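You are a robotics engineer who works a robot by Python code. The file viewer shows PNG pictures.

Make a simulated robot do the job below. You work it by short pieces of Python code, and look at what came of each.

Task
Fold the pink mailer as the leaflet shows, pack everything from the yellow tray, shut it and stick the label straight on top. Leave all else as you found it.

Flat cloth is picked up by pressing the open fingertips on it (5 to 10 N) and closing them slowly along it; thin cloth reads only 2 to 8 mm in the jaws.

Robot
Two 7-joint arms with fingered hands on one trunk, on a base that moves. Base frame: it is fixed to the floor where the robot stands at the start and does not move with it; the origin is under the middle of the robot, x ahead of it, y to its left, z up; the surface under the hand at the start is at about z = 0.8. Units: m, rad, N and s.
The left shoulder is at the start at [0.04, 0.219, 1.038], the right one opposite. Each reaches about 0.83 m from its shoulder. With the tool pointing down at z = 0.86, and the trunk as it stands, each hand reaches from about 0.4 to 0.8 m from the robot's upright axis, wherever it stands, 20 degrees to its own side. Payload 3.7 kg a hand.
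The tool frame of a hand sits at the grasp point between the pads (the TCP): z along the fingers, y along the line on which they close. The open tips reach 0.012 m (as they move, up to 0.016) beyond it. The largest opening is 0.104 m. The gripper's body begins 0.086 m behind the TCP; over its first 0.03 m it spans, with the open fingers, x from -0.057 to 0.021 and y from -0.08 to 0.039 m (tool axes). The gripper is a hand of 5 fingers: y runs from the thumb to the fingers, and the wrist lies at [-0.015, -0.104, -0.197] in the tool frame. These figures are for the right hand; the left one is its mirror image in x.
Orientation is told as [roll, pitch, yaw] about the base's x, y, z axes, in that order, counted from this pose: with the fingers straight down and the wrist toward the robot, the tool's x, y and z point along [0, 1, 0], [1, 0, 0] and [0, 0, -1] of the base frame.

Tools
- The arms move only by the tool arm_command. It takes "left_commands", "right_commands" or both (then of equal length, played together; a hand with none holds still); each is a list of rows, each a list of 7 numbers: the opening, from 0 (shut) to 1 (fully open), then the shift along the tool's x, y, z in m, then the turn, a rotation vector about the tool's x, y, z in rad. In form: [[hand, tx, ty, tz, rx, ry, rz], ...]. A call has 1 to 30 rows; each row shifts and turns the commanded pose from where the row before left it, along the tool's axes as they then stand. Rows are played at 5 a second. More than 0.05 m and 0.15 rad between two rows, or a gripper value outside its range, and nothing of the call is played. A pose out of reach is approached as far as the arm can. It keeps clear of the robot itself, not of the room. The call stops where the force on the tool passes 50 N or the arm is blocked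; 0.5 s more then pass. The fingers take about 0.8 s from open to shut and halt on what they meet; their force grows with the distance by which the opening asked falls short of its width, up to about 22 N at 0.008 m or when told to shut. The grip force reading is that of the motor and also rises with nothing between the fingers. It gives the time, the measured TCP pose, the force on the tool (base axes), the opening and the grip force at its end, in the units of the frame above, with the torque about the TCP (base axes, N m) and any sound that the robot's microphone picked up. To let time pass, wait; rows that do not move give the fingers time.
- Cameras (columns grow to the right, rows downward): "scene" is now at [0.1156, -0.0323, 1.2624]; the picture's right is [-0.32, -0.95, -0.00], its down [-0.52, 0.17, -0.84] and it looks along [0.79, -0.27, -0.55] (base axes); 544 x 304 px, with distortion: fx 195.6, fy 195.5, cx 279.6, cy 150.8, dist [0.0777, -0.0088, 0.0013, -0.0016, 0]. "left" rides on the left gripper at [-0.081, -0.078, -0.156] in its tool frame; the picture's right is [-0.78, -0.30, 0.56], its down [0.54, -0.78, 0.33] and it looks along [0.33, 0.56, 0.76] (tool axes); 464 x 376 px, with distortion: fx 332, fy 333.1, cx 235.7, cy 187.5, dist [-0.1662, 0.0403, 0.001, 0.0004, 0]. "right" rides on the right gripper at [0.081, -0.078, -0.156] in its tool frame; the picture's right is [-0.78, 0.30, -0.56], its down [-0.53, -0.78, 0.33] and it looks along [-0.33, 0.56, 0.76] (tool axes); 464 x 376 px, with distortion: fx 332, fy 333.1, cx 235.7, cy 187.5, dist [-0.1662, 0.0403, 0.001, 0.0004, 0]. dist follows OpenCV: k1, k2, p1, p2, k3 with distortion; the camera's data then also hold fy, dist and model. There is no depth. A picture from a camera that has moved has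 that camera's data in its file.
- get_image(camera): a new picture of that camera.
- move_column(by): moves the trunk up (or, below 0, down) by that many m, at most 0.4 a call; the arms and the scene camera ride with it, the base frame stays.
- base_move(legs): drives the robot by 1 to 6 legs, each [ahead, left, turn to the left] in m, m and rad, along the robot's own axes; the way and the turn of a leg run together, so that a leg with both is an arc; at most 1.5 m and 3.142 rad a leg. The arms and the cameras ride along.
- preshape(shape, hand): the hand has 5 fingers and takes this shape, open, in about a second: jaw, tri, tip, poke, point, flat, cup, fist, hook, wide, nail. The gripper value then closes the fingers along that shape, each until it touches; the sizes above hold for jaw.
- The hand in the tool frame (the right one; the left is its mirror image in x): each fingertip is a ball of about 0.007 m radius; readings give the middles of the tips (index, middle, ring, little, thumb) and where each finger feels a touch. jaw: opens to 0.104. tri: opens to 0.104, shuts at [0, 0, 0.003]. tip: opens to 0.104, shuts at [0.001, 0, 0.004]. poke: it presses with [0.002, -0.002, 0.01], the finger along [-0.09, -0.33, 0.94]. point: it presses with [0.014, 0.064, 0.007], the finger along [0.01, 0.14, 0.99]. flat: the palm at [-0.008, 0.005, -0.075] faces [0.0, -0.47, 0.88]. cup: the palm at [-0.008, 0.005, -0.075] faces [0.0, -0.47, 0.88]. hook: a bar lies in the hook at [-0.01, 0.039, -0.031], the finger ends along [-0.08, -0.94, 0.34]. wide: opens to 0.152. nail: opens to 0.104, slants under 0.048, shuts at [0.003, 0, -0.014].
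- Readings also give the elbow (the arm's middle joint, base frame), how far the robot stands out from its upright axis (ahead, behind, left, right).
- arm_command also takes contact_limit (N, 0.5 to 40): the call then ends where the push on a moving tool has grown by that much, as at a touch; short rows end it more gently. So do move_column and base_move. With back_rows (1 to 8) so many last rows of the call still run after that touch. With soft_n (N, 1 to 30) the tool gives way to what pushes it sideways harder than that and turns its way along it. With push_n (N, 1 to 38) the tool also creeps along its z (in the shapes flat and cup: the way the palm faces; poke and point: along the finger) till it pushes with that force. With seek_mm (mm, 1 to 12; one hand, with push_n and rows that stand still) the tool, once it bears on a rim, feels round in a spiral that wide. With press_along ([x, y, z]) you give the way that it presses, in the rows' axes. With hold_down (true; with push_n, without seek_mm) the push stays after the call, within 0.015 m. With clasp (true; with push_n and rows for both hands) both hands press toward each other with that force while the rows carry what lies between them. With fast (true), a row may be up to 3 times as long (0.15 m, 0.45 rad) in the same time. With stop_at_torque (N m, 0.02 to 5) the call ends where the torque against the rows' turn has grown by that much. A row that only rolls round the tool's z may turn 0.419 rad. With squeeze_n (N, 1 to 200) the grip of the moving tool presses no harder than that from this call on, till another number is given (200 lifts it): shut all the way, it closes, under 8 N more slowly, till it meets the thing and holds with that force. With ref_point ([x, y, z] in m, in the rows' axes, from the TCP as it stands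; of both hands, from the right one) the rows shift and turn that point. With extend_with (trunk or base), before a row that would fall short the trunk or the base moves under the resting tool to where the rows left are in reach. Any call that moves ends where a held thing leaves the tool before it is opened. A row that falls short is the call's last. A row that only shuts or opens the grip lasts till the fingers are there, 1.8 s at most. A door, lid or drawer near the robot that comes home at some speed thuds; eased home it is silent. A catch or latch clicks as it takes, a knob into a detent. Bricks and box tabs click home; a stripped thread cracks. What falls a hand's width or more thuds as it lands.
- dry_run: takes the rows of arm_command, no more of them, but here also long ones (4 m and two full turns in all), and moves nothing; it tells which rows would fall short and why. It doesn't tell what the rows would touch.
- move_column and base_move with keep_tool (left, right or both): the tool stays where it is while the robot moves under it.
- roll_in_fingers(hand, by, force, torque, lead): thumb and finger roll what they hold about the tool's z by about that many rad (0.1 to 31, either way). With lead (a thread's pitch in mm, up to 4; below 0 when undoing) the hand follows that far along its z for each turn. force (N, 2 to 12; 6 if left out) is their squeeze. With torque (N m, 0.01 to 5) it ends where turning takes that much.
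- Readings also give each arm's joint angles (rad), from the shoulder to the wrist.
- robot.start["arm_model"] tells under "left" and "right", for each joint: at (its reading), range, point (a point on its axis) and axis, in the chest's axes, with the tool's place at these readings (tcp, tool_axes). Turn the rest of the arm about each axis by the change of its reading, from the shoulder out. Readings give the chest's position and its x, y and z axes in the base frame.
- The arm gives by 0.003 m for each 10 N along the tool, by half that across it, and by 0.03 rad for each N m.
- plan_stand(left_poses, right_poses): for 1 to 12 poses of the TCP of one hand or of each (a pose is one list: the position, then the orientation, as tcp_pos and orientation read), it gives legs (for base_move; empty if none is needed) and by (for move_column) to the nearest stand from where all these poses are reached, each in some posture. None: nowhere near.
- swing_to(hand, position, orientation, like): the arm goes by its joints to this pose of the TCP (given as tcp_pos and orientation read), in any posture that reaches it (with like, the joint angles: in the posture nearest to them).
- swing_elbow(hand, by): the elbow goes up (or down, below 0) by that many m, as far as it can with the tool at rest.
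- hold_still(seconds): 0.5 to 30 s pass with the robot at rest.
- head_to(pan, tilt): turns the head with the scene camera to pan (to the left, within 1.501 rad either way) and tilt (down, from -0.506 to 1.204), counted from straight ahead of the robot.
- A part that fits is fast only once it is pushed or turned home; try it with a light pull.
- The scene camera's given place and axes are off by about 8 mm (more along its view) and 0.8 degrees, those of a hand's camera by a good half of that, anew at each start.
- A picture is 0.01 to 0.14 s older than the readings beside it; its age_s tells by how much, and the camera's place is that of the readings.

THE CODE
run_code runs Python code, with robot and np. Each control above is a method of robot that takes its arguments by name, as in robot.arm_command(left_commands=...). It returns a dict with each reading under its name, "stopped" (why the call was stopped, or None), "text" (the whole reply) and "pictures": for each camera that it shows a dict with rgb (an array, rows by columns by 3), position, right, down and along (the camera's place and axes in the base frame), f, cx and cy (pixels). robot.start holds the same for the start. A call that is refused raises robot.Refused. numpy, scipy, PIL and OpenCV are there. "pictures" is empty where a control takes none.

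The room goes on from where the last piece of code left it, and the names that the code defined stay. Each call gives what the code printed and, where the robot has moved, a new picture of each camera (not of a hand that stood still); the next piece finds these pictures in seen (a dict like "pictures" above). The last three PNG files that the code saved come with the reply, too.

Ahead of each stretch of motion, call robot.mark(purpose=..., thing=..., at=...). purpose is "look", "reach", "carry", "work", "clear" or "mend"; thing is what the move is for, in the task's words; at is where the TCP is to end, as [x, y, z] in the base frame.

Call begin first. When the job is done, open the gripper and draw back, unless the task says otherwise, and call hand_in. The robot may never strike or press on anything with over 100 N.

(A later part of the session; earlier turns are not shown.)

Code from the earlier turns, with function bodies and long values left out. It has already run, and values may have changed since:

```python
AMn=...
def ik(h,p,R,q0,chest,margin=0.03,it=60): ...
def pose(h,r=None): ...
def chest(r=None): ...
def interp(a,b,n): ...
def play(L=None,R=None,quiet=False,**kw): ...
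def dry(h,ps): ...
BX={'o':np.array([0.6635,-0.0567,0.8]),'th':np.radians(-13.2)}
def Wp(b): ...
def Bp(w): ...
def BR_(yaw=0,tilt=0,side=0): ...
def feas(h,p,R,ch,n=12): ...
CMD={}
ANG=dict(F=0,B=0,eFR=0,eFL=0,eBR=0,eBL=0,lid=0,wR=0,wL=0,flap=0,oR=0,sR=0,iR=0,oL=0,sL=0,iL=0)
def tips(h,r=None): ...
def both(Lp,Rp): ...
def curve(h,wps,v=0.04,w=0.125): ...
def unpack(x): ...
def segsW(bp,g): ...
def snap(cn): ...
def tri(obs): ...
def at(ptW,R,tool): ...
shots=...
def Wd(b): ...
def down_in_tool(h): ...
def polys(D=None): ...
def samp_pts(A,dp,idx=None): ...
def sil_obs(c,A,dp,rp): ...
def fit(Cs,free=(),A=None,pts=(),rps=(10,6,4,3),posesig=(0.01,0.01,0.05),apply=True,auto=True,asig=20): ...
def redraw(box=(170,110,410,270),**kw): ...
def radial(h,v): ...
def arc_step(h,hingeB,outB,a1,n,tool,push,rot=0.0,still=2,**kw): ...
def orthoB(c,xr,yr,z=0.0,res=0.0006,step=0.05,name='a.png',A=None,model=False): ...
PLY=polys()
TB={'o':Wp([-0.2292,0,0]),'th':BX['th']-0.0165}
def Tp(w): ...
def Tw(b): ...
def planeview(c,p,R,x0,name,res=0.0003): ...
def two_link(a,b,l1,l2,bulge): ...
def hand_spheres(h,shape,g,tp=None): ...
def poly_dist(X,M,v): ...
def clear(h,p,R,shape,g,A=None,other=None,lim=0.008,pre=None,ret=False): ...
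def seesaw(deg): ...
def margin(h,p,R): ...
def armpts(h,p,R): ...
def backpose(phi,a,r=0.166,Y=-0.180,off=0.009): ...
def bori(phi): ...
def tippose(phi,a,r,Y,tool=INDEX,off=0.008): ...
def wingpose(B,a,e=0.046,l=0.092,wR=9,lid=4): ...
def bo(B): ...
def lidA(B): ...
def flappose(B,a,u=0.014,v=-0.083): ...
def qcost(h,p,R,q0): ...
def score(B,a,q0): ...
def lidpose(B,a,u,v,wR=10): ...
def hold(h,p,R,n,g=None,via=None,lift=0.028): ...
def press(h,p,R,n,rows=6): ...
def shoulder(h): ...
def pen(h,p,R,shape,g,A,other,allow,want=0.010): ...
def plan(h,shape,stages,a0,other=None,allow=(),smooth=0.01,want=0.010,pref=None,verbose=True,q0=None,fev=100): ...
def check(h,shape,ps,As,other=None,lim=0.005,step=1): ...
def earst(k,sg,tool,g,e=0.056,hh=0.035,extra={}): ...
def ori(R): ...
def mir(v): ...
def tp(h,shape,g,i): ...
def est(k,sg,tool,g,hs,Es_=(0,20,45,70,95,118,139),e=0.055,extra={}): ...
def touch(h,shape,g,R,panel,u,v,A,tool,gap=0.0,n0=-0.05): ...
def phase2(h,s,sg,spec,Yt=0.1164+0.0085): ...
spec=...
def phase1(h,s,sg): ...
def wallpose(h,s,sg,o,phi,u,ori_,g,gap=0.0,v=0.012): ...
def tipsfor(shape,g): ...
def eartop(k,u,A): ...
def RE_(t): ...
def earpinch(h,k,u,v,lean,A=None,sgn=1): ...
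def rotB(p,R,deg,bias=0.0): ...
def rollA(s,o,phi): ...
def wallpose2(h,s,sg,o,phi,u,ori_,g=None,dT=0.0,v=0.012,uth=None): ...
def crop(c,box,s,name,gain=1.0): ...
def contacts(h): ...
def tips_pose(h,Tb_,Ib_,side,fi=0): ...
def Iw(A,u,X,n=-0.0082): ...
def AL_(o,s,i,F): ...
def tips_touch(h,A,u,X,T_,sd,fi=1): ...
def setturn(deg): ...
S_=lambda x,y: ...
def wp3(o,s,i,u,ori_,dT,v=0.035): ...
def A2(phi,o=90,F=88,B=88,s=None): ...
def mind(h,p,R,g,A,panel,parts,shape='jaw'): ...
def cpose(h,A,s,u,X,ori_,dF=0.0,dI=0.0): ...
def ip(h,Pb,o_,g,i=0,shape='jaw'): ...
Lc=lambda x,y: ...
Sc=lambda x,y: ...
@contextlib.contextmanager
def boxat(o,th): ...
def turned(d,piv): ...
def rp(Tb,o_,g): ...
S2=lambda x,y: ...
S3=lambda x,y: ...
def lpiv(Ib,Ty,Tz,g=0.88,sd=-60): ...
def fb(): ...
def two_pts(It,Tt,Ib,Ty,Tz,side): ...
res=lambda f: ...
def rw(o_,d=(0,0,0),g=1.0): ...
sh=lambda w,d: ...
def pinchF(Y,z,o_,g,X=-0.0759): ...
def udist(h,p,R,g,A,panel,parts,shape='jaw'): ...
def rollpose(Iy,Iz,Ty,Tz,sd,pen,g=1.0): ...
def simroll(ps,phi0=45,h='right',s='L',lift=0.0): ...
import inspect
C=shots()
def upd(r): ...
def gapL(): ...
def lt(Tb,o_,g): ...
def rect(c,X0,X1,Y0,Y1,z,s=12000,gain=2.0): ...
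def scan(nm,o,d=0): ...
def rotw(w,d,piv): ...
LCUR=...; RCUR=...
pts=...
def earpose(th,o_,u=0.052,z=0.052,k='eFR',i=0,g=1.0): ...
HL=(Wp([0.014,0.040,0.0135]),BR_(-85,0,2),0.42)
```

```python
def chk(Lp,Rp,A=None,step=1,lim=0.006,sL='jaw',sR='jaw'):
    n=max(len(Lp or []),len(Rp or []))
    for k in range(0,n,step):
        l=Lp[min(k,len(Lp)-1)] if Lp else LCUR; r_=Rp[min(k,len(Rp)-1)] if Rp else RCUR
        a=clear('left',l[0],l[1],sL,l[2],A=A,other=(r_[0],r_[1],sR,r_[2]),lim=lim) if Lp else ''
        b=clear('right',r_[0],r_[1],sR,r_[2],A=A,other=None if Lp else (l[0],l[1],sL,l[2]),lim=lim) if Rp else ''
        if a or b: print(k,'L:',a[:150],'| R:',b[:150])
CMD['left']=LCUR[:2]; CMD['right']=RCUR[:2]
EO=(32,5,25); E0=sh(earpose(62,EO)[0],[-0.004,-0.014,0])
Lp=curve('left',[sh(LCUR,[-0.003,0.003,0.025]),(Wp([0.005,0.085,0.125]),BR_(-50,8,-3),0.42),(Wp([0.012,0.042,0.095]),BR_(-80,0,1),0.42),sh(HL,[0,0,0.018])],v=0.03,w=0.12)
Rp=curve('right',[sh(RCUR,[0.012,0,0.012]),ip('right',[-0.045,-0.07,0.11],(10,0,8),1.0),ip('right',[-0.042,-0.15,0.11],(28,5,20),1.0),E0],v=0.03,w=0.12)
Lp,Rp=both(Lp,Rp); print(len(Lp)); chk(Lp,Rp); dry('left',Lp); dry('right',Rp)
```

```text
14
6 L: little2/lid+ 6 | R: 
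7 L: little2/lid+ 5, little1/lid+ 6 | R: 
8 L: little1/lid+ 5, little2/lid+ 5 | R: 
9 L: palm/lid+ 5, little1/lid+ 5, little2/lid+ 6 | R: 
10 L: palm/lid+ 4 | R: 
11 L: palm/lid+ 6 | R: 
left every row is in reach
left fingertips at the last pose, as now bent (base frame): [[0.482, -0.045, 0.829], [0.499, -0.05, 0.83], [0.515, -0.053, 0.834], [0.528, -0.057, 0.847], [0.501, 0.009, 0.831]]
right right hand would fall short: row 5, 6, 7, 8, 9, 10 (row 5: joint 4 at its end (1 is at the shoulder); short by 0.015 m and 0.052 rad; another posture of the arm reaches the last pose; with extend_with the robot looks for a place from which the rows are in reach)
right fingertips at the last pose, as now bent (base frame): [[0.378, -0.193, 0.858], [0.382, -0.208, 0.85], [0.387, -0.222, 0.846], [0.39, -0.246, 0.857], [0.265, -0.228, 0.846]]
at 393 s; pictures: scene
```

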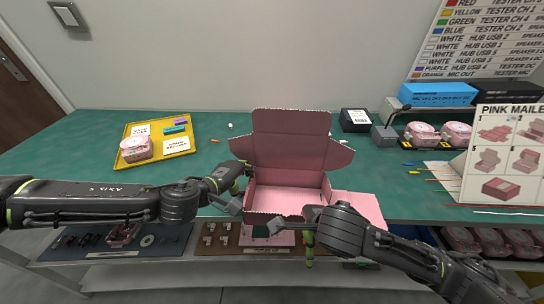

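```python
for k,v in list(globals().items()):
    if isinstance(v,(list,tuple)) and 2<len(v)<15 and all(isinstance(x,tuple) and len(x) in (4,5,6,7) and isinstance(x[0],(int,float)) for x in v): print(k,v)
print(AMn['right']['rng'], chest())
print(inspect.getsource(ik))
import linecache
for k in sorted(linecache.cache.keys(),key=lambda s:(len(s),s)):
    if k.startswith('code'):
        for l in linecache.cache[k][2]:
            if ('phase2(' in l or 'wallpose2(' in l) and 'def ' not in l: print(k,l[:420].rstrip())
```

```text
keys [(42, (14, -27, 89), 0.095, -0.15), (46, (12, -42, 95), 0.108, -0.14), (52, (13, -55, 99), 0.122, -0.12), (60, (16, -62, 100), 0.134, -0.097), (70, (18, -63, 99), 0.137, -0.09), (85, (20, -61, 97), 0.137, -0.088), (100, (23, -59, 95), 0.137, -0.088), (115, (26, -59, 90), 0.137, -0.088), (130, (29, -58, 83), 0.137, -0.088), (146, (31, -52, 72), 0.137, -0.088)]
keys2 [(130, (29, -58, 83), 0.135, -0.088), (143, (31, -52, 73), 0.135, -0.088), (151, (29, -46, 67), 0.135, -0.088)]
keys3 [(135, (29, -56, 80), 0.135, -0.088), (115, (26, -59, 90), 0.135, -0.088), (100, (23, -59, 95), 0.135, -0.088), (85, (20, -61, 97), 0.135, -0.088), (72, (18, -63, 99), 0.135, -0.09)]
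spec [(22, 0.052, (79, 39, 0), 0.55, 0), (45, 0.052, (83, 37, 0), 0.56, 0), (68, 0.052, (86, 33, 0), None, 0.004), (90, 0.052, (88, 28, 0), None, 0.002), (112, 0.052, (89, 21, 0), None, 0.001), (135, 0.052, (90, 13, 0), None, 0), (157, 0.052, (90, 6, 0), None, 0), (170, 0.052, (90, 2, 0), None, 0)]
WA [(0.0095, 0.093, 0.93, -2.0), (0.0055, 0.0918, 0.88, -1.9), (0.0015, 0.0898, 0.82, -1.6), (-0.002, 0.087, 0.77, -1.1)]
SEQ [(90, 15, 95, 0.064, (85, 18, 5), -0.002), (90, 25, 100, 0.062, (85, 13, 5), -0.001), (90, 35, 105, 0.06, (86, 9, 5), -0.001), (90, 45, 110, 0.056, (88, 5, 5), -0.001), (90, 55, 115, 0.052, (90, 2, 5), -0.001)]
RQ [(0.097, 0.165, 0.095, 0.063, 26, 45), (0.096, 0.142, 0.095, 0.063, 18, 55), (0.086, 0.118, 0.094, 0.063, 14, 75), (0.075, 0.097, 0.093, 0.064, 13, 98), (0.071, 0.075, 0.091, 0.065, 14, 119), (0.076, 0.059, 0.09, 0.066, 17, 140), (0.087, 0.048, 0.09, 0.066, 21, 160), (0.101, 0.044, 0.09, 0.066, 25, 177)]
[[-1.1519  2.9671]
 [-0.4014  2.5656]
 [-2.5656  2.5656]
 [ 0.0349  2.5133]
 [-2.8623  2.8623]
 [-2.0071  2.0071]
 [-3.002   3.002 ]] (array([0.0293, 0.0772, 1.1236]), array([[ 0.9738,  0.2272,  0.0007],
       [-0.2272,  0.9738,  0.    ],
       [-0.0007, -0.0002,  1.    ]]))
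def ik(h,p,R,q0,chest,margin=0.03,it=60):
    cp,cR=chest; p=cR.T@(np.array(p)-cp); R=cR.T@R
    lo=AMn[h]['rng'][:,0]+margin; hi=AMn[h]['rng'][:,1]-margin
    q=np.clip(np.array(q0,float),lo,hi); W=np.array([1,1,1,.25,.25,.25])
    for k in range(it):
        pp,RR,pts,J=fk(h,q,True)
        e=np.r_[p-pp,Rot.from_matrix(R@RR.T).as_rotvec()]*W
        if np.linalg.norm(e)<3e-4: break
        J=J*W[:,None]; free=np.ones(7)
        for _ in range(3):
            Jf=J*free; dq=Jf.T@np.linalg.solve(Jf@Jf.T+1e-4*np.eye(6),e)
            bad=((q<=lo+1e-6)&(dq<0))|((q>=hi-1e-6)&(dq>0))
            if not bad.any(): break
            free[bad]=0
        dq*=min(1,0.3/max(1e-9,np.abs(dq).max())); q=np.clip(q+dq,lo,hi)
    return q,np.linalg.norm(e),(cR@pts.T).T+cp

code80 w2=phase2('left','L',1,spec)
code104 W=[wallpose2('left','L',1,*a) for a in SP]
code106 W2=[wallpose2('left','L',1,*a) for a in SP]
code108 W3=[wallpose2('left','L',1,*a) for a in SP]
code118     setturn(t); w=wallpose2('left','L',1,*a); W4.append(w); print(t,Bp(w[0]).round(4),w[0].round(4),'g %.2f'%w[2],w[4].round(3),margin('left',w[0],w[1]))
at 393 s; pictures: none, as the robot has not moved
```

```python
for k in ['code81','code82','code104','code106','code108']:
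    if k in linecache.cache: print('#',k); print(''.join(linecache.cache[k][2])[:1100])
P1=phase1('right','R',-1); P2=phase2('right','R',-1,spec)
ch=chest()
def mg(h,p,R,dx=0,dz=0,dy=0):
    c_=(ch[0]+ch[1].T@np.array([dx,dy,dz]) if False else ch[0]+np.array([np.cos(-0.227)*dx-np.sin(-0.227)*dy,np.sin(-0.227)*dx+np.cos(-0.227)*dy,dz]),ch[1]); f=feas(h,p,R,c_,8); return ' -- ' if f is None else '%.2f'%f[0]
ws=[ip('right',[-0.045,-0.07,0.11],(10,0,8),1.0),earpose(136,EO)[0]]+P1+P2+[ip('right',[0.03,-0.112,0.096],(10,24,10),0.405)]
for dx,dz in [(0,0),(0,0.08),(-0.06,0),(-0.06,0.06),(-0.1,0)]:
    print(dx,dz,' '.join(mg('right',w[0],w[1],dx,dz) for w in ws),'| L',mg('left',HL[0],HL[1],dx,dz))
```

```text
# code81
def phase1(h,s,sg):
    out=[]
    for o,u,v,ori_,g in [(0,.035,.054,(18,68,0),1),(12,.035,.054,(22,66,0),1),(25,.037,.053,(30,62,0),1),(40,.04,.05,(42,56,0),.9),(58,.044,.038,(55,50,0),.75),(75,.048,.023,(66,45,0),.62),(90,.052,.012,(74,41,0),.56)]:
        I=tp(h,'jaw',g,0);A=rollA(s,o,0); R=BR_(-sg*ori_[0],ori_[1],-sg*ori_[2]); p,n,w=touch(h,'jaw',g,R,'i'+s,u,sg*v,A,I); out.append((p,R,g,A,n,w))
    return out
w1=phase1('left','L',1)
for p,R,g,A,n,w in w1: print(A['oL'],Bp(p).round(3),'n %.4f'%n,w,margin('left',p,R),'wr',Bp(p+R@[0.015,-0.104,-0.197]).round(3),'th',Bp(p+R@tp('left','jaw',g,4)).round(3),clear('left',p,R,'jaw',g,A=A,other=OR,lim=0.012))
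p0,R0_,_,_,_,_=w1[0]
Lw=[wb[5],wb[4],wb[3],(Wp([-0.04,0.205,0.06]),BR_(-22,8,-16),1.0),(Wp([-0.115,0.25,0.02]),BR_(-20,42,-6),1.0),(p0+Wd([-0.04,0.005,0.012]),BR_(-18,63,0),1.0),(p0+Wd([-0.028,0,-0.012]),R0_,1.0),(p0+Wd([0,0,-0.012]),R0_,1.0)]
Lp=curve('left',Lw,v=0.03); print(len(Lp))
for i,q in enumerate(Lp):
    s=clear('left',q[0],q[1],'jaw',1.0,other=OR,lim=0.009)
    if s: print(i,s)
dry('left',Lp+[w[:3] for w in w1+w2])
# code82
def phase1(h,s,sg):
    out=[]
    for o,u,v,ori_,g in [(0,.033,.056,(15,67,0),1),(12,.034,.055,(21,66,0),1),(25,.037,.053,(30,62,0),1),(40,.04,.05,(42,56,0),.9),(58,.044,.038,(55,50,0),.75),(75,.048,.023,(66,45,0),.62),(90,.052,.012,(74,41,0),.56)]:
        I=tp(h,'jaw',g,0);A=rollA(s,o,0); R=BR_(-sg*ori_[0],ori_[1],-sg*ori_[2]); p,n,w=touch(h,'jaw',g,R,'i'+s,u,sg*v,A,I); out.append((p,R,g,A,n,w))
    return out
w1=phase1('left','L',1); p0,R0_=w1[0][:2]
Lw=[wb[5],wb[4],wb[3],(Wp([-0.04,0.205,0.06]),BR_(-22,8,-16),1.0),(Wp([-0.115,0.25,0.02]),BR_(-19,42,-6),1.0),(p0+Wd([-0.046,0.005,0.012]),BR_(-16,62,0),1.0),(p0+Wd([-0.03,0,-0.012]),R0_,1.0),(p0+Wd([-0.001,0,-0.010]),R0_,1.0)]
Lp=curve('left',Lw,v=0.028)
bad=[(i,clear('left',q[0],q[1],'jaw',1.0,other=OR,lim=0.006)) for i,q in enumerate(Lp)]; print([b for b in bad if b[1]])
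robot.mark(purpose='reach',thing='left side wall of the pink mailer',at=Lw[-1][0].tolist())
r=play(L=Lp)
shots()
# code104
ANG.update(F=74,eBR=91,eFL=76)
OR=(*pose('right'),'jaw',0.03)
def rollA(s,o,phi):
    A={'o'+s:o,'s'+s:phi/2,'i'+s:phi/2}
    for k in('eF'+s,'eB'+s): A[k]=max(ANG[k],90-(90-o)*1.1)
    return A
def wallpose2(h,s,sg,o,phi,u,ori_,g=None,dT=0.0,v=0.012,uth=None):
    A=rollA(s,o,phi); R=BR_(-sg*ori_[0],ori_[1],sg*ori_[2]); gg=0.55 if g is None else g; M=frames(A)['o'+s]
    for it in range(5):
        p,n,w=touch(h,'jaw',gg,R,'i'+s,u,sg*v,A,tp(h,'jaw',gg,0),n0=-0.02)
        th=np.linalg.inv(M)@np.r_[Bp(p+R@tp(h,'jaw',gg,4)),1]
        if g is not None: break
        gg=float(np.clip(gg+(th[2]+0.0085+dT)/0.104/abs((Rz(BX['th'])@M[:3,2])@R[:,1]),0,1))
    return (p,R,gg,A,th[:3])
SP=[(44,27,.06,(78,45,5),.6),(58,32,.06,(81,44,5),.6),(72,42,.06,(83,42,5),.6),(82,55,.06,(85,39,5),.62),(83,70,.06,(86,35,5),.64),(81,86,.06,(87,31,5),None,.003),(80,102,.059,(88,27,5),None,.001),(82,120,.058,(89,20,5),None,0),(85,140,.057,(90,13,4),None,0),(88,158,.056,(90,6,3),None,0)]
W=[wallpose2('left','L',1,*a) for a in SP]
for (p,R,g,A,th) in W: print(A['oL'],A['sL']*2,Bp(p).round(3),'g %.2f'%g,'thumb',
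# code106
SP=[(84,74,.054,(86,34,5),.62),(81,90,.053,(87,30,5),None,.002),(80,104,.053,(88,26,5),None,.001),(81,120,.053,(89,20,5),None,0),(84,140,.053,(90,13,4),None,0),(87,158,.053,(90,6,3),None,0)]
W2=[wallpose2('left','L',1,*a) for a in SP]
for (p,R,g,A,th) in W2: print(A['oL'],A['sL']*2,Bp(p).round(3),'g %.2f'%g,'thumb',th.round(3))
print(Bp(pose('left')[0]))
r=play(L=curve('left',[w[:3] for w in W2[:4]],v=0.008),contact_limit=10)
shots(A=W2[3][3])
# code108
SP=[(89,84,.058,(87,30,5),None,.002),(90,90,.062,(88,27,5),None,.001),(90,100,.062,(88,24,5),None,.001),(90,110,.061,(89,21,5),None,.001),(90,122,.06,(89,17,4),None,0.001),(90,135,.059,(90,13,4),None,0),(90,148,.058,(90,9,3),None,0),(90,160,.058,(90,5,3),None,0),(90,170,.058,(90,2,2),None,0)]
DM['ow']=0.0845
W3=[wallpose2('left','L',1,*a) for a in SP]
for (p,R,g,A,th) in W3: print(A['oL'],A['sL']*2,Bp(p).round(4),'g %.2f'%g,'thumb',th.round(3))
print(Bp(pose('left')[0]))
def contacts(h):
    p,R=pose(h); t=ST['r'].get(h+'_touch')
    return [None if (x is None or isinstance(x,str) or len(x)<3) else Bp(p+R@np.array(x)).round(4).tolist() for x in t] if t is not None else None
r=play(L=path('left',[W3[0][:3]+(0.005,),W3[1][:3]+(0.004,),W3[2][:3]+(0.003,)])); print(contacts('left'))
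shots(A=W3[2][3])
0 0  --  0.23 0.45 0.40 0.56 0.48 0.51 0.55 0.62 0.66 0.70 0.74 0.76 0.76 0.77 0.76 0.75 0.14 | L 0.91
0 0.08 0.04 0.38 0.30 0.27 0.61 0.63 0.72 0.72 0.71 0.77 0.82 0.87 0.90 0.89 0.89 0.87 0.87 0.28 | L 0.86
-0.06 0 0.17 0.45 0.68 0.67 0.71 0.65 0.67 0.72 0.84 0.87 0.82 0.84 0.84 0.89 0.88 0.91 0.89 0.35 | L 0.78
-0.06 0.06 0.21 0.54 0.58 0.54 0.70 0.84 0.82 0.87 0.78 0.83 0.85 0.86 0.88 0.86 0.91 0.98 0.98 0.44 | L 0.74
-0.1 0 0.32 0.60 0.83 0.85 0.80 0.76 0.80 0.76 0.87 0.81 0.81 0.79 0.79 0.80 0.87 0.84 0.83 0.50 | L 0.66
at 393 s; pictures: none, as the robot has not moved
```

```python
CMD['left']=LCUR[:2]; CMD['right']=RCUR[:2]
Lp=curve('left',[sh(LCUR,[-0.005,0.003,0.025]),(Wp([-0.005,0.085,0.125]),BR_(-50,8,-3),0.42),(Wp([0.002,0.042,0.095]),BR_(-80,0,1),0.42),sh(HL,[0,0,0.018])],v=0.03,w=0.12)
Rp=curve('right',[sh(RCUR,[0.022,0,0.010]),ip('right',[-0.01,-0.055,0.07],(6,-16,8),1.0),ip('right',[-0.005,-0.10,0.108],(16,-20,14),1.0),ip('right',[-0.022,-0.165,0.10],(30,-8,22),1.0),E0],v=0.03,w=0.12)
Lp,Rp=both(Lp,Rp); print(len(Lp)); chk(Lp,Rp); dry('left',Lp)
EP=[earpose(t,EO)[0] for t in (62,80,100,118,136)]
dry('right',Rp+EP)
```

```text
14
left every row is in reach
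left fingertips at the last pose, as now bent (base frame): [[0.482, -0.045, 0.829], [0.498, -0.05, 0.83], [0.515, -0.053, 0.834], [0.528, -0.057, 0.847], [0.501, 0.009, 0.831]]
right every row is in reach
right fingertips at the last pose, as now bent (base frame): [[0.405, -0.121, 0.858], [0.409, -0.135, 0.85], [0.414, -0.15, 0.846], [0.417, -0.174, 0.857], [0.291, -0.155, 0.846]]
at 393 s; pictures: scene
```

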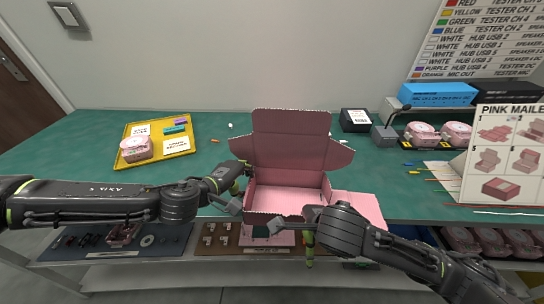

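```python
robot.mark(purpose='reach',thing='pink mailer base and front right ear',at=E0[0].tolist())
r=play(L=Lp,R=Rp)
if not r['stopped']:
    RCUR=Rp[-1]; CMD['left']=Lp[-1][:2]
    r=press('left',HL[0],HL[1],18); LCUR=(*pose('left'),0.42); fb(); print(Bp(tips('left')).round(4))
shots(box=(170,100,410,260))
```

```text
off left [ 0.0024 -0.002   0.0006] 0.012
t 396.3 stopped: None
  left [ 0.4942 -0.0205  0.834 ] [ 0.027  0.009 -1.789] F [0.0, -0.2, -0.7] T [0.02, -0.02, -0.03] w 0.0435 ff 0.1
  right [ 0.3231 -0.2147  0.8535] [ 0.439 -0.089  0.245] F [0.0, 0.0, 0.2] T [0.04, 0.02, -0.02] w 0.1017 ff 0.0
  > left joints allow a turn about the tool's z of: [2.443, -0.349]
  > right joints allow a turn about the tool's z of: [0.0, 0.0]
  off left [ 0.0001 -0.003  -0.0014] 0.006
t 399.5 stopped: None
  left [ 0.4942 -0.0217  0.8157] [ 0.03   0.003 -1.786] F [-2.4, 3.9, 20.2] T [0.01, 0.22, -0.07] w 0.042 ff 0.0
  > left_mean force: [-1.45, 1.86, 14.29]
  > left_still pressing with: 18
  > left_touch: [[-0.0096, 0.0279, 0.0125], -, -, -, [-0.0044, -0.0348, 0.0115]]
  > right_mean force: [0.12, -0.01, -0.15]
  > left joints allow a turn about the tool's z of: [2.269, -0.175]
FL [-3.5  3.  20.2] FR [ 0.   1.3 -0.2]
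 cL [[0.0106, 0.0091, 0.0009], None, None, None, [0.0101, 0.072, 0.0023]] 
 cR None
[[0.0138 0.0107 0.0089]
 [0.0306 0.0102 0.0095]
 [0.0481 0.0115 0.0144]
 [0.0615 0.011  0.0271]
 [0.0152 0.0672 0.0112]]
at 400 s; pictures: scene, right, left, a.png, b.png, c.png
```

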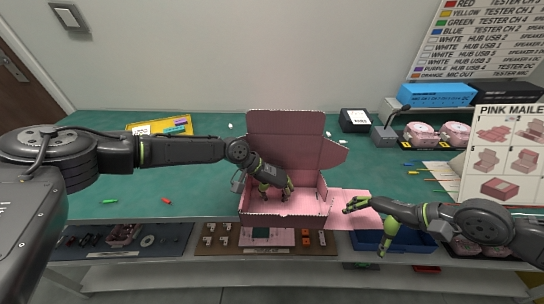

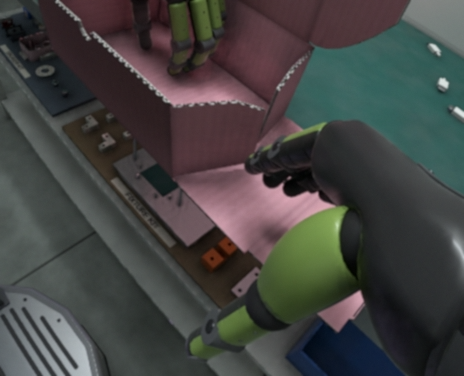

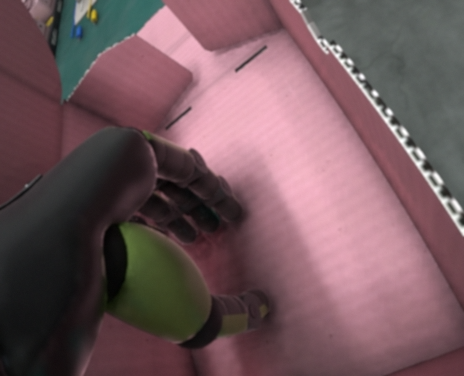

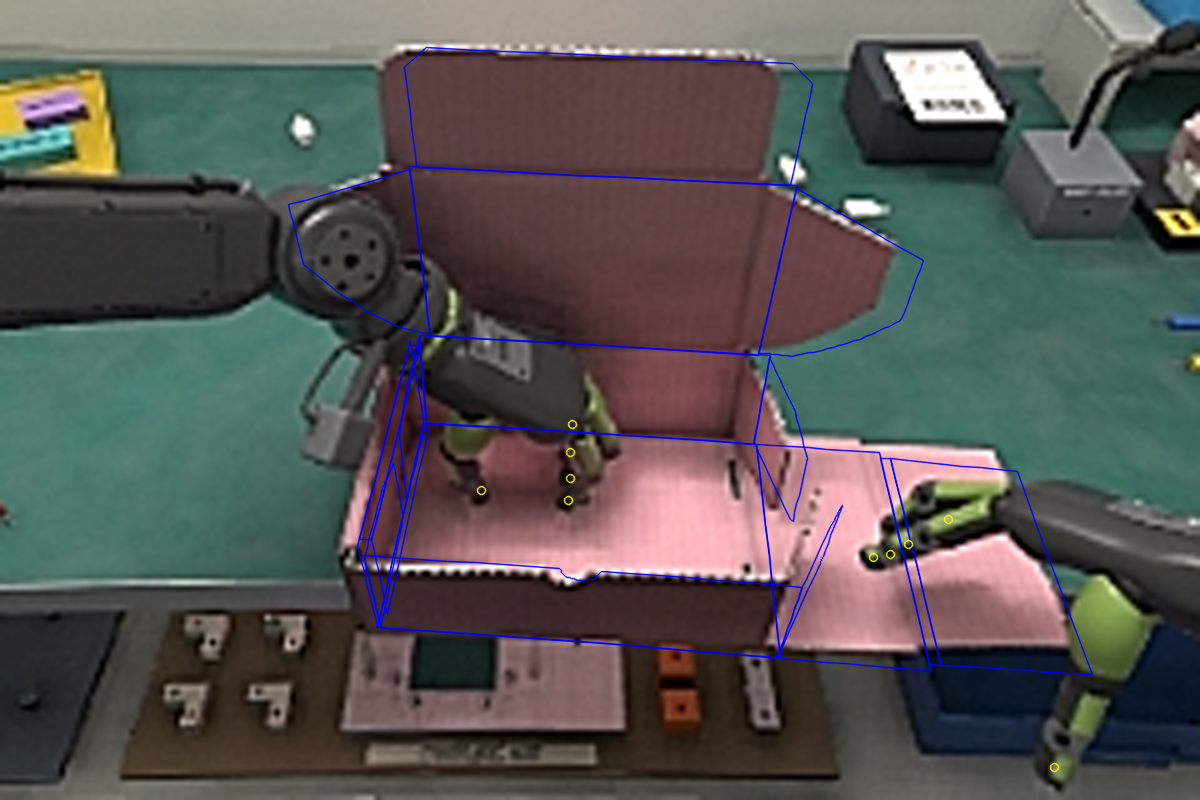

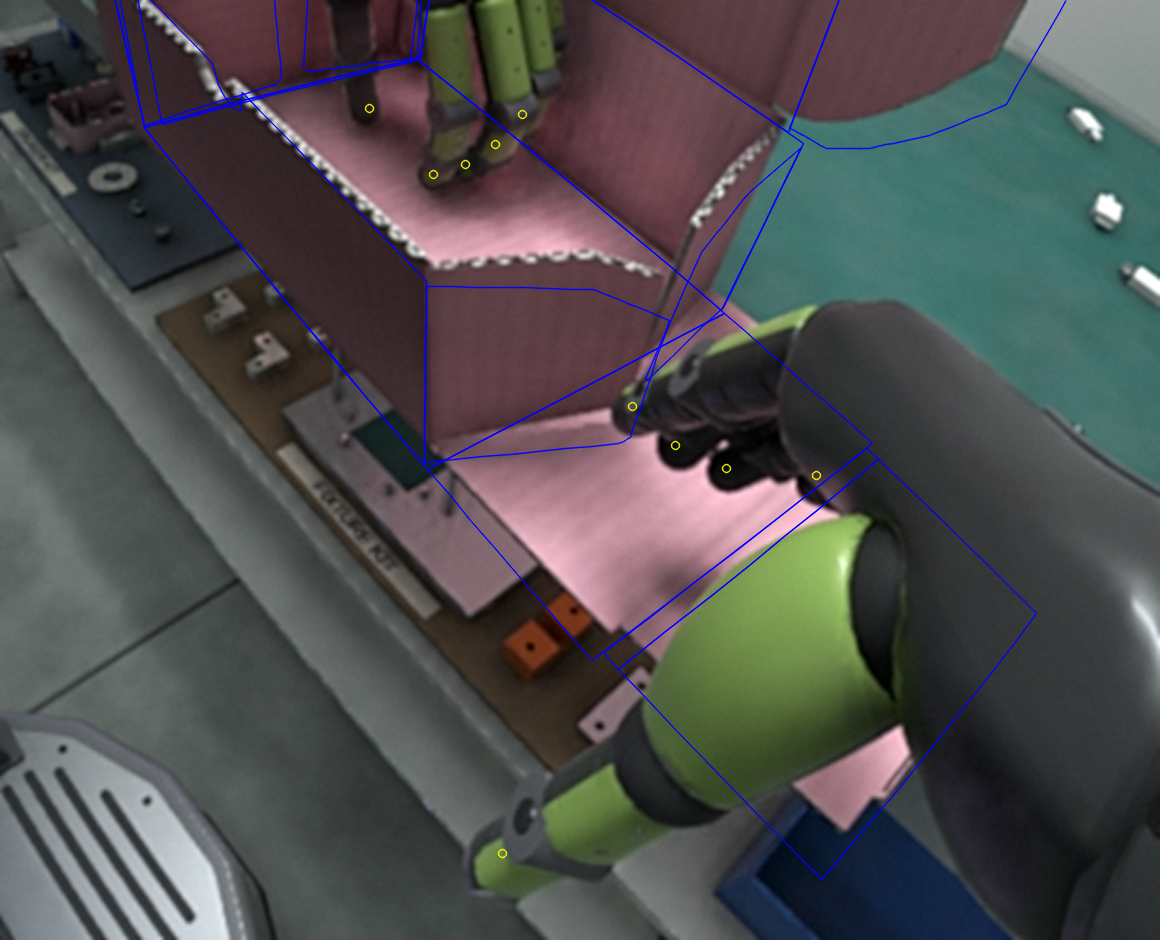

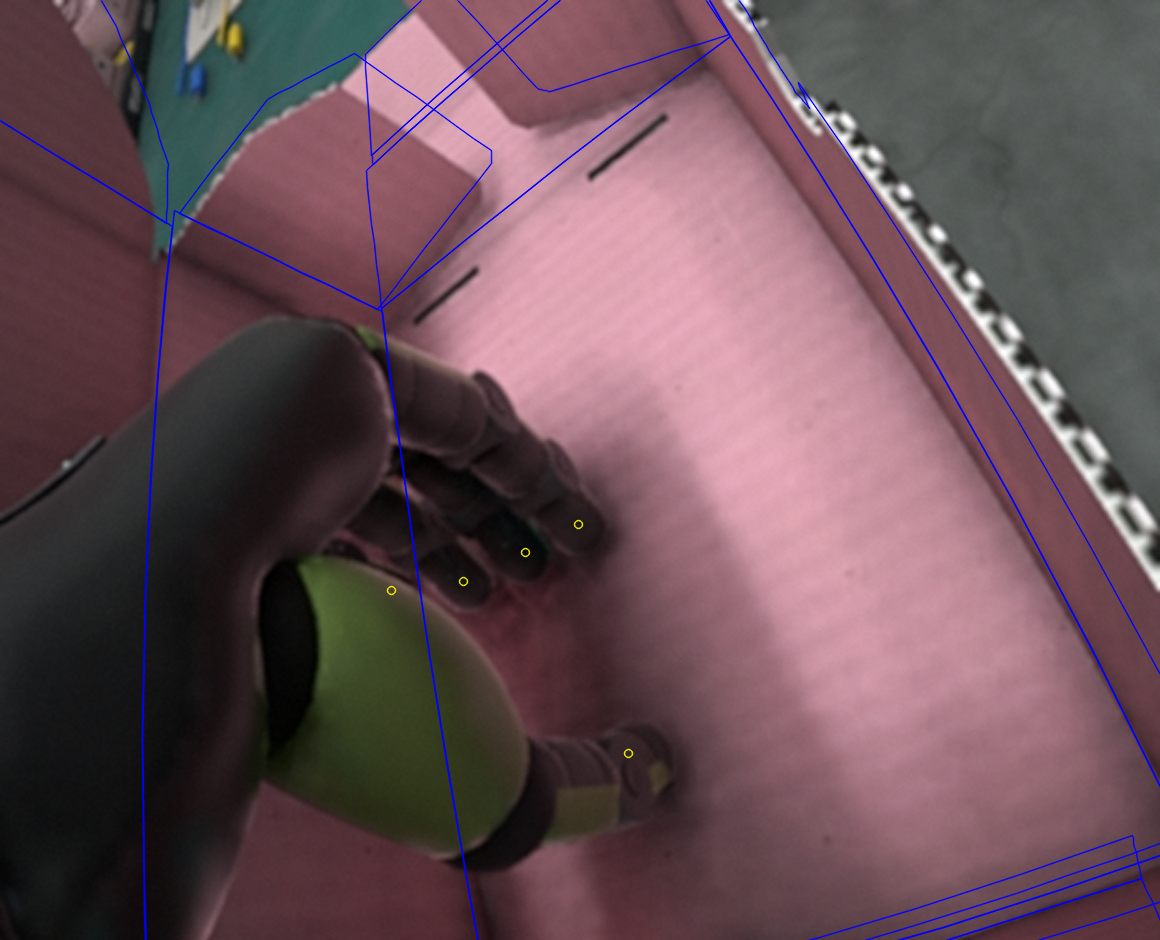

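```python
pts=[(C['scene'],'iR',(0.0815,0.0685),S2(993,451)),(C['scene'],'iR',(0.0815,-0.0685),S2(1068,645)),(C['scene'],'F',(0.0813,-0.1145),S2(350,568)),(C['scene'],'F',(0,0.1145),S2(767,647)),
(C['scene'],'lid',(0.142,0.107),S2(385,172)),(C['scene'],'lid',(0.142,-0.107),S2(770,182)),(C['scene'],'F',(0.0703,0),S2(567,582)),
(C['right'],'F',(0,0.1145),Lc(433,441)),(C['right'],'F',(0.0813,0.1145),Lc(428,262)),(C['right'],'B',(0.0813,-0.1145),Lc(785,120)),(C['right'],'oR',(0.083,-0.0759),Lc(607,634)),(C['right'],'iR',(0.0815,-0.0685),Lc(843,830)),(C['right'],'eFR',(0.0705,-0.062),Lc(660,272)),(C['right'],'eBR',(0.0705,0.062),Lc(695,222)),
(C['left'],'base',(-0.054,-0.110),Lc(667,117)),(C['left'],'base',(-0.024,-0.110),Lc(589,178)),(C['left'],'base',(0.024,-0.110),Lc(478,268)),(C['left'],'base',(0.054,-0.110),Lc(415,322)),(C['left'],'eBR',(0.0705,0.062),Lc(340,86)),(C['left'],'eBR',(0.0695,0.003),Lc(484,190)),(C['left'],'eFR',(0.0695,-0.003),Lc(520,127)),(C['left'],'B',(0.0813,-0.1145),Lc(170,248))]
fit(list(C.values()),['F','B','lid','eFR','eBR'],pts=pts,auto=False,posesig=(0.02,0.02,0.2))
redraw(box=(170,100,410,260))
print(Tp(BX['o']),np.degrees(BX['th']-TB['th']),[round(Tp(Wp(q))[0],3) for q in ([-0.0759,0.116,0],[-0.0759,-0.116,0],[-0.0715,-0.21,0],[-0.0685,-0.288,0])])
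print(Bp(tips('left')).round(4),Bp(tips('right')).round(4))
```

```text
n [] rms 1.86 shift(box axes) [0.0013 0.0087] turn 2.82 {'F': (np.float64(84.5), np.float64(0.4)), 'B': (np.float64(85.6), np.float64(0.4)), 'lid': (np.float64(9.0), np.float64(0.7)), 'eFR': (np.float64(67.4), np.float64(0.8)), 'eBR': (np.float64(76.7), np.float64(1.2))}
[ 0.0385 -0.0262  0.    ] -1.2971528458854604 [np.float64(-0.035), np.float64(-0.04), np.float64(-0.038), np.float64(-0.036)]
[[ 0.0126  0.0013  0.0089]
 [ 0.0294  0.      0.0095]
 [ 0.0468  0.0006  0.0144]
 [ 0.0602 -0.0006  0.0271]
 [ 0.0168  0.0578  0.0112]] [[-0.0532 -0.1682  0.0582]
 [-0.045  -0.1813  0.0488]
 [-0.036  -0.1948  0.0455]
 [-0.0274 -0.2161  0.0586]
 [-0.1537 -0.231   0.0467]]
at 400 s; pictures: a.png, b.png, c.png
```

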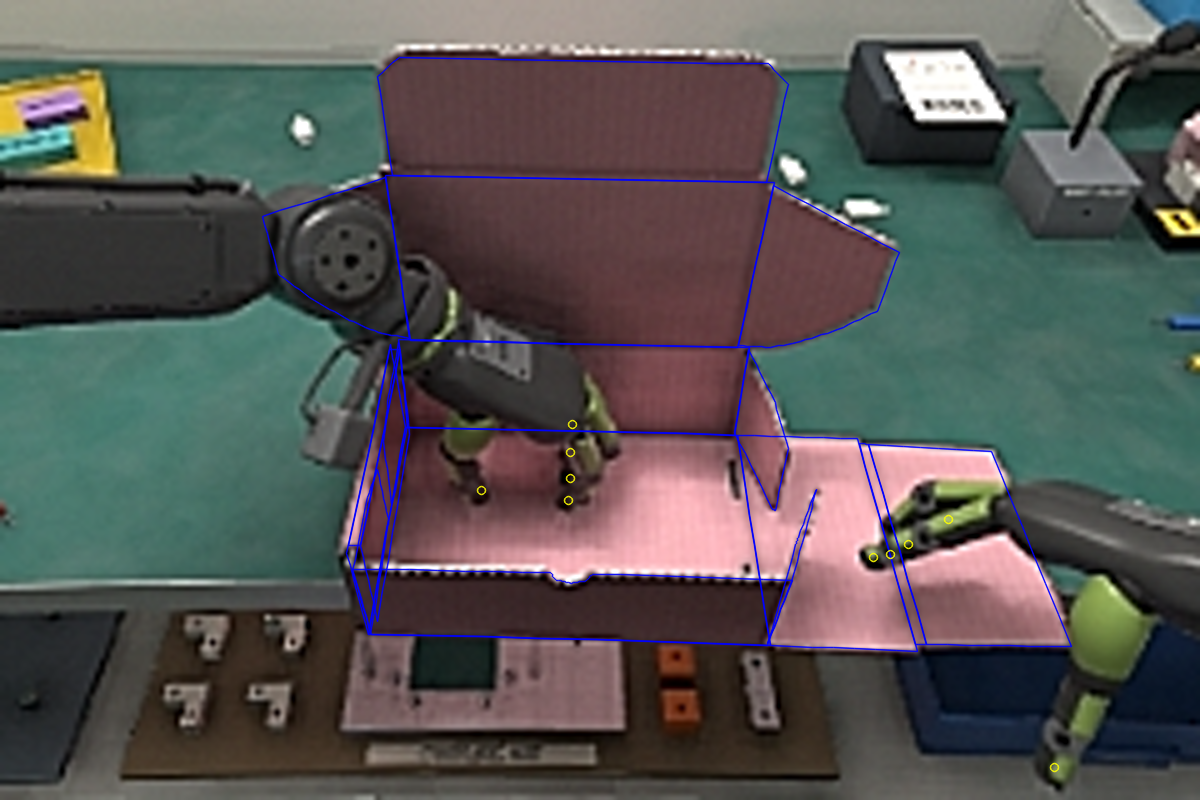

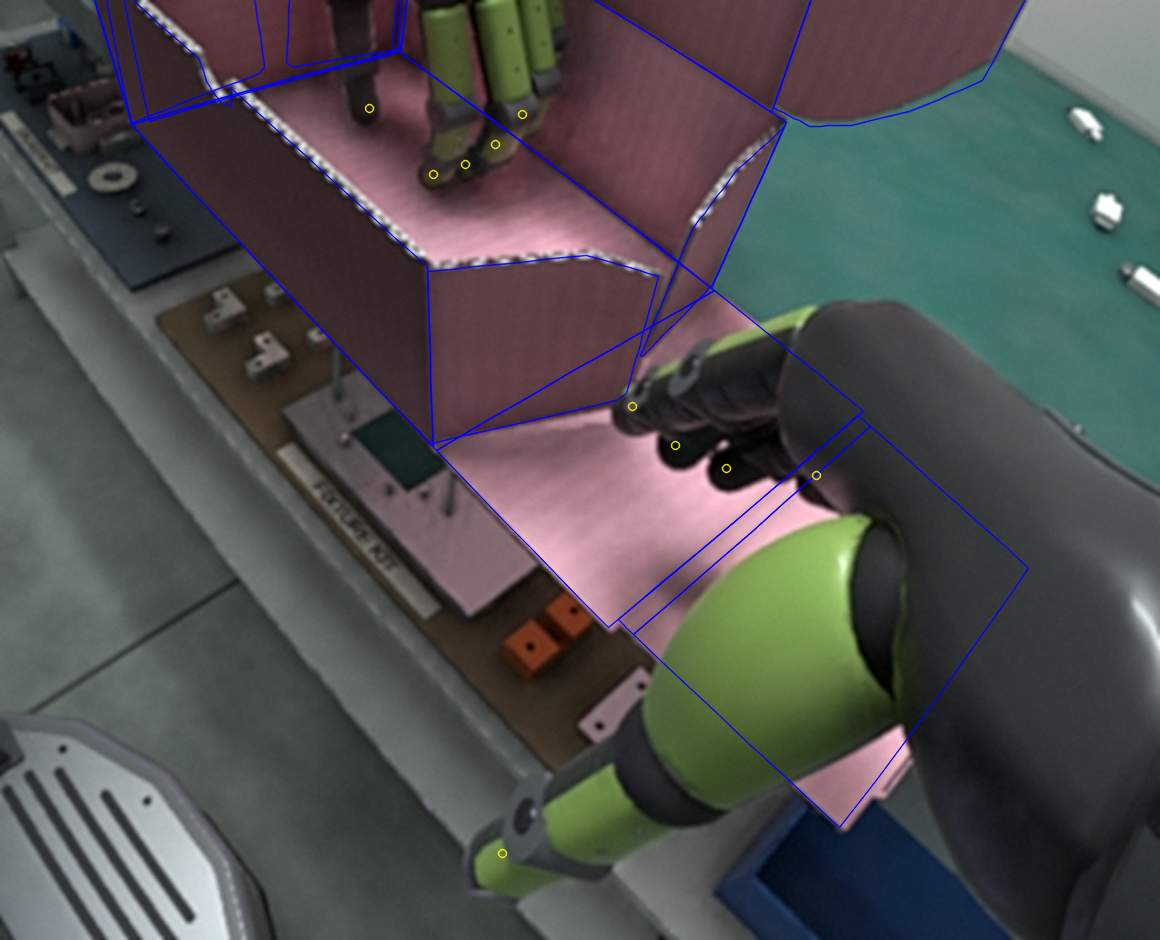

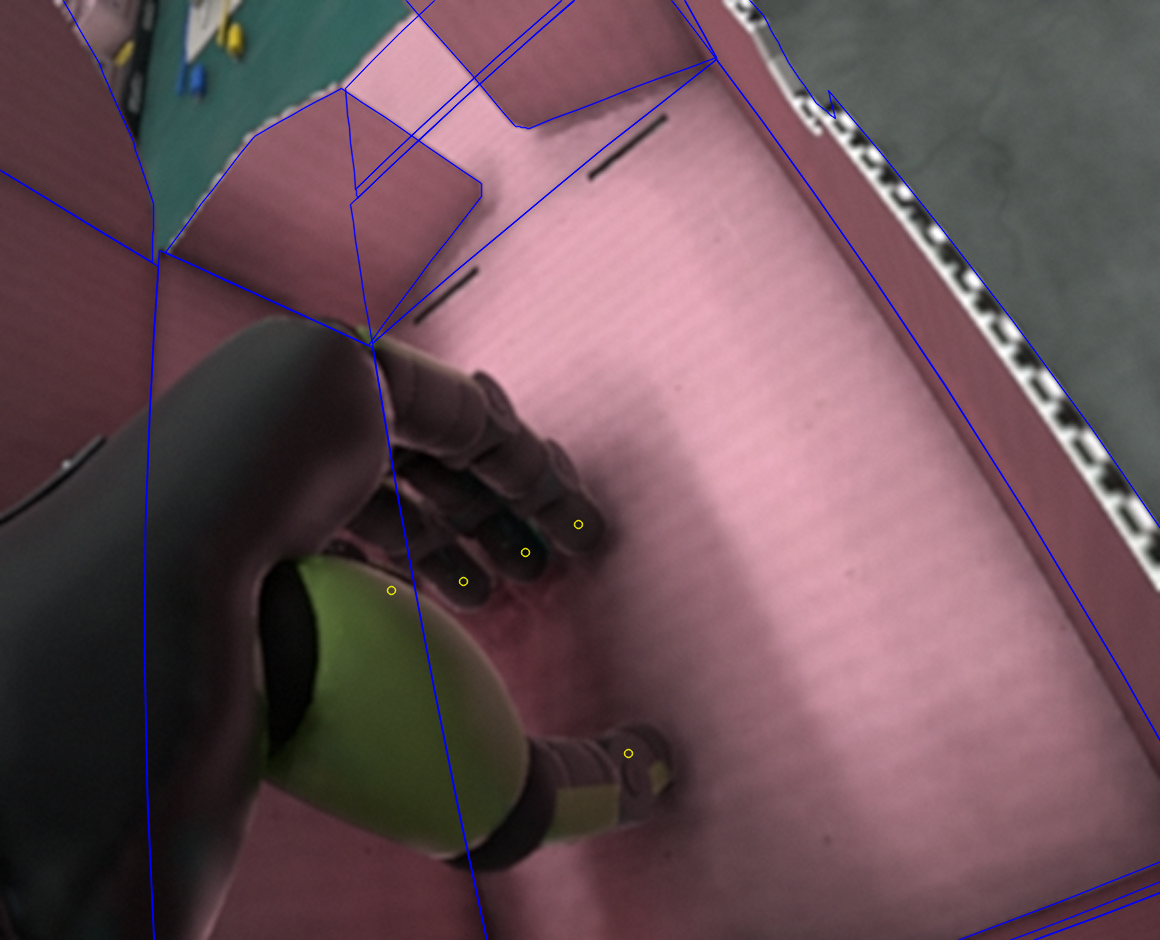

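```python
CMD['right']=RCUR[:2]
EP=[earpose(t,EO)[0] for t in (66,82,100,118,130,135)]
Rp=curve('right',EP,v=0.014); chk(None,Rp[-1:],A={'eFR':135}); dry('right',Rp)
robot.mark(purpose='work',thing='front right ear of the pink mailer',at=EP[-1][0].tolist())
r=play(R=Rp+[Rp[-1]]); RCUR=Rp[-1]; fb()
shots(A={'eFR':135},box=(170,100,410,260),cams=('scene','left'))
```

```text
0 L:  | R: index3/eFR- -0, index2/eFR- 4
right every row is in reach
right fingertips at the last pose, as now bent (base frame): [[0.409, -0.116, 0.86], [0.415, -0.13, 0.852], [0.421, -0.145, 0.848], [0.425, -0.168, 0.86], [0.298, -0.156, 0.848]]
t 402.1 stopped: None
  right [ 0.3559 -0.1401  0.8543] [ 0.44  -0.088  0.29 ] F [-0.9, -1.9, 0.2] T [-0.01, -0.02, -0.03] w 0.1016 ff 0.0
  > left_still pressing with: 18
  > left_touch: [[-0.0106, 0.0296, 0.0121], -, -, -, [-0.0046, -0.0334, 0.0118]]
  > right_touch: [[0.0115, 0.0572, 0.0063], -, -, -, -]
  > right joints allow a turn about the tool's z of: [2.269, -3.491]
FL [-3.1  2.1 18.7] FR [-0.4 -2.1  0.2]
 cL [[0.0084, -0.0016, 0.0014], None, None, None, [0.0118, 0.0616, 0.0016]] 
 cR [[-0.0444, -0.0807, 0.0566], None, None, None, None]
at 402 s; pictures: scene, right, a.png, b.png
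```

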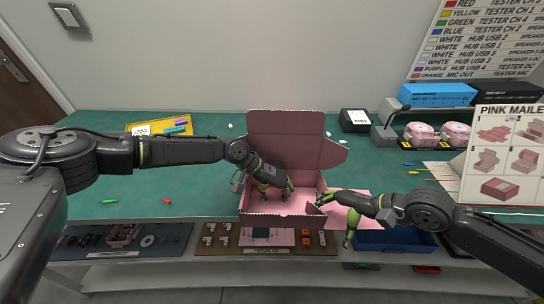

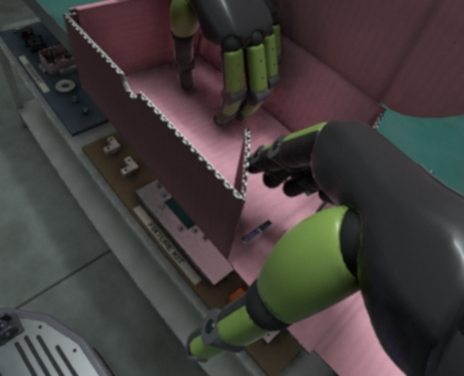

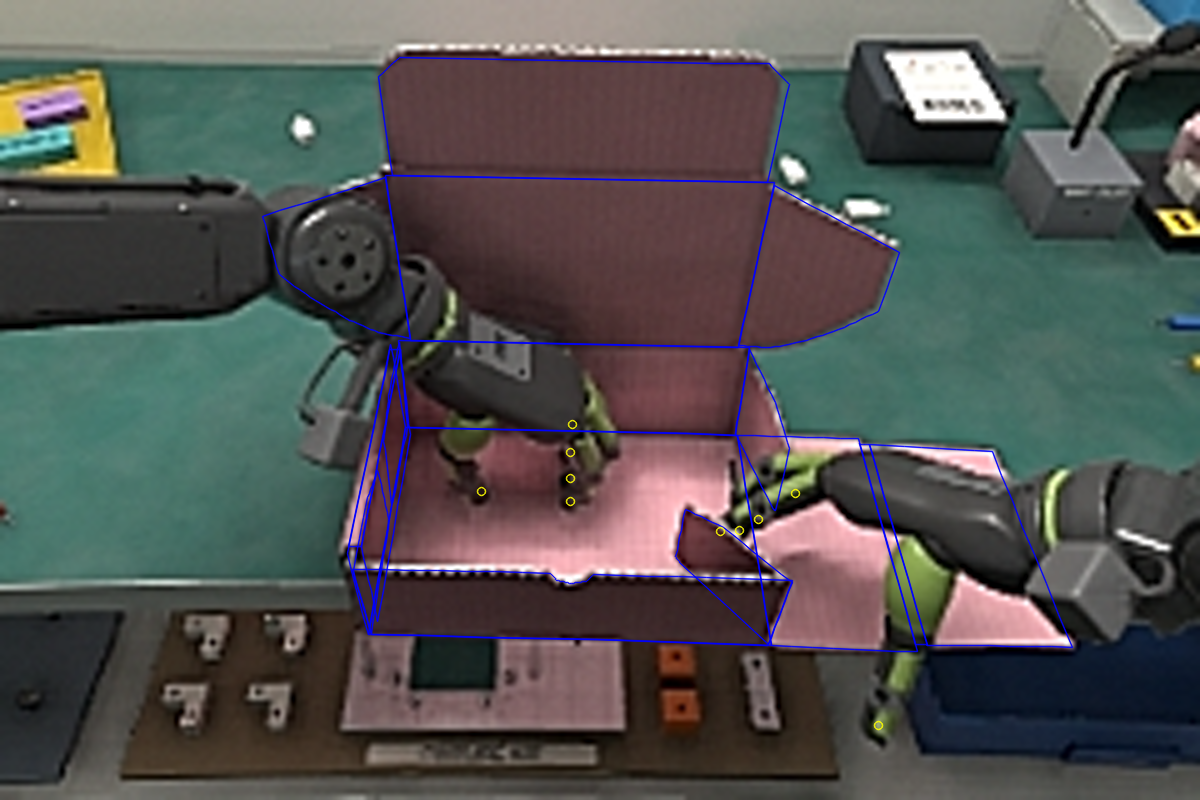

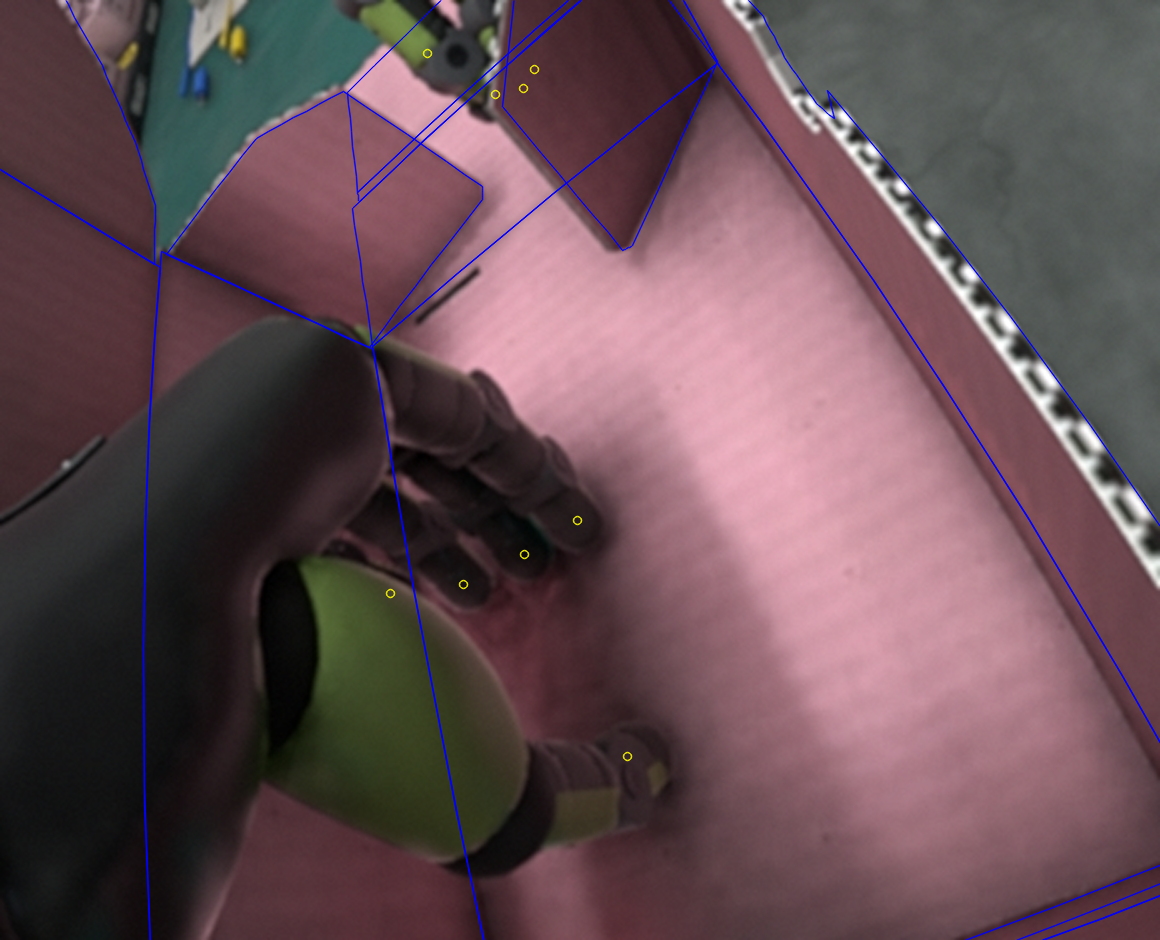

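```python
CMD['right']=RCUR[:2]
E1=earpose(141,EO)[0]
r=play(R=interp(RCUR,E1,2)+[E1],quiet=True); RCUR=E1; fb()
ANG['eFR']=77
def phase1(h,s,sg):
    out=[]
    for o,u,v,ori_,g in [(0,.033,.052,(15,67,0),1),(12,.034,.051,(21,66,0),1),(25,.037,.049,(30,62,0),1),(40,.04,.046,(42,56,0),.9),(58,.044,.035,(55,50,0),.75),(75,.048,.022,(66,45,0),.62),(90,.052,.012,(74,41,0),.56)]:
        I=tp(h,'jaw',g,0);A=rollA(s,o,0); R=BR_(-sg*ori_[0],ori_[1],-sg*ori_[2]); p,n,w=touch(h,'jaw',g,R,'i'+s,u,sg*v,A,I); out.append((p,R,g,A,n,w))
    return out
P1=phase1('right','R',-1); p0,R0_=P1[0][:2]
Rw=[earpose(105,EO)[0],sh(earpose(66,EO)[0],[-0.008,-0.012,0]),(Wp([-0.125,-0.235,0.025]),BR_(24,36,10),1.0),(p0+Wd([-0.050,-0.005,0.012]),BR_(16,62,0),1.0),(p0+Wd([-0.034,0,-0.012]),R0_,1.0),(p0+Wd([-0.001,0,-0.010]),R0_,1.0)]
CMD['right']=RCUR[:2]; Rp=curve('right',Rw,v=0.028); print(len(Rp)); chk(None,Rp[4:],lim=0.007); dry('right',Rp+[w[:3] for w in P1])
print(Tp(p0+R0_@tp('right','jaw',1,4)),Tp(p0+R0_@np.array([-0.015,-0.104,-0.197])))
```

```text
FL [-3.1  1.8 17.4] FR [ 1.1 -0.6  0.7]
 cL [[0.0106, -0.0007, 0.0014], None, None, None, [0.0139, 0.0627, 0.0005]] 
 cR [[-0.0474, -0.0774, 0.0556], None, None, None, None]
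15
right every row is in reach
right fingertips at the last pose, as now bent (base frame): [[0.434, -0.148, 0.96], [0.449, -0.157, 0.96], [0.462, -0.166, 0.963], [0.468, -0.187, 0.977], [0.392, -0.229, 0.883]]
[-0.0635 -0.281  -0.1271] [-0.2551 -0.3431 -0.0897]
at 403 s; pictures: scene, right
```

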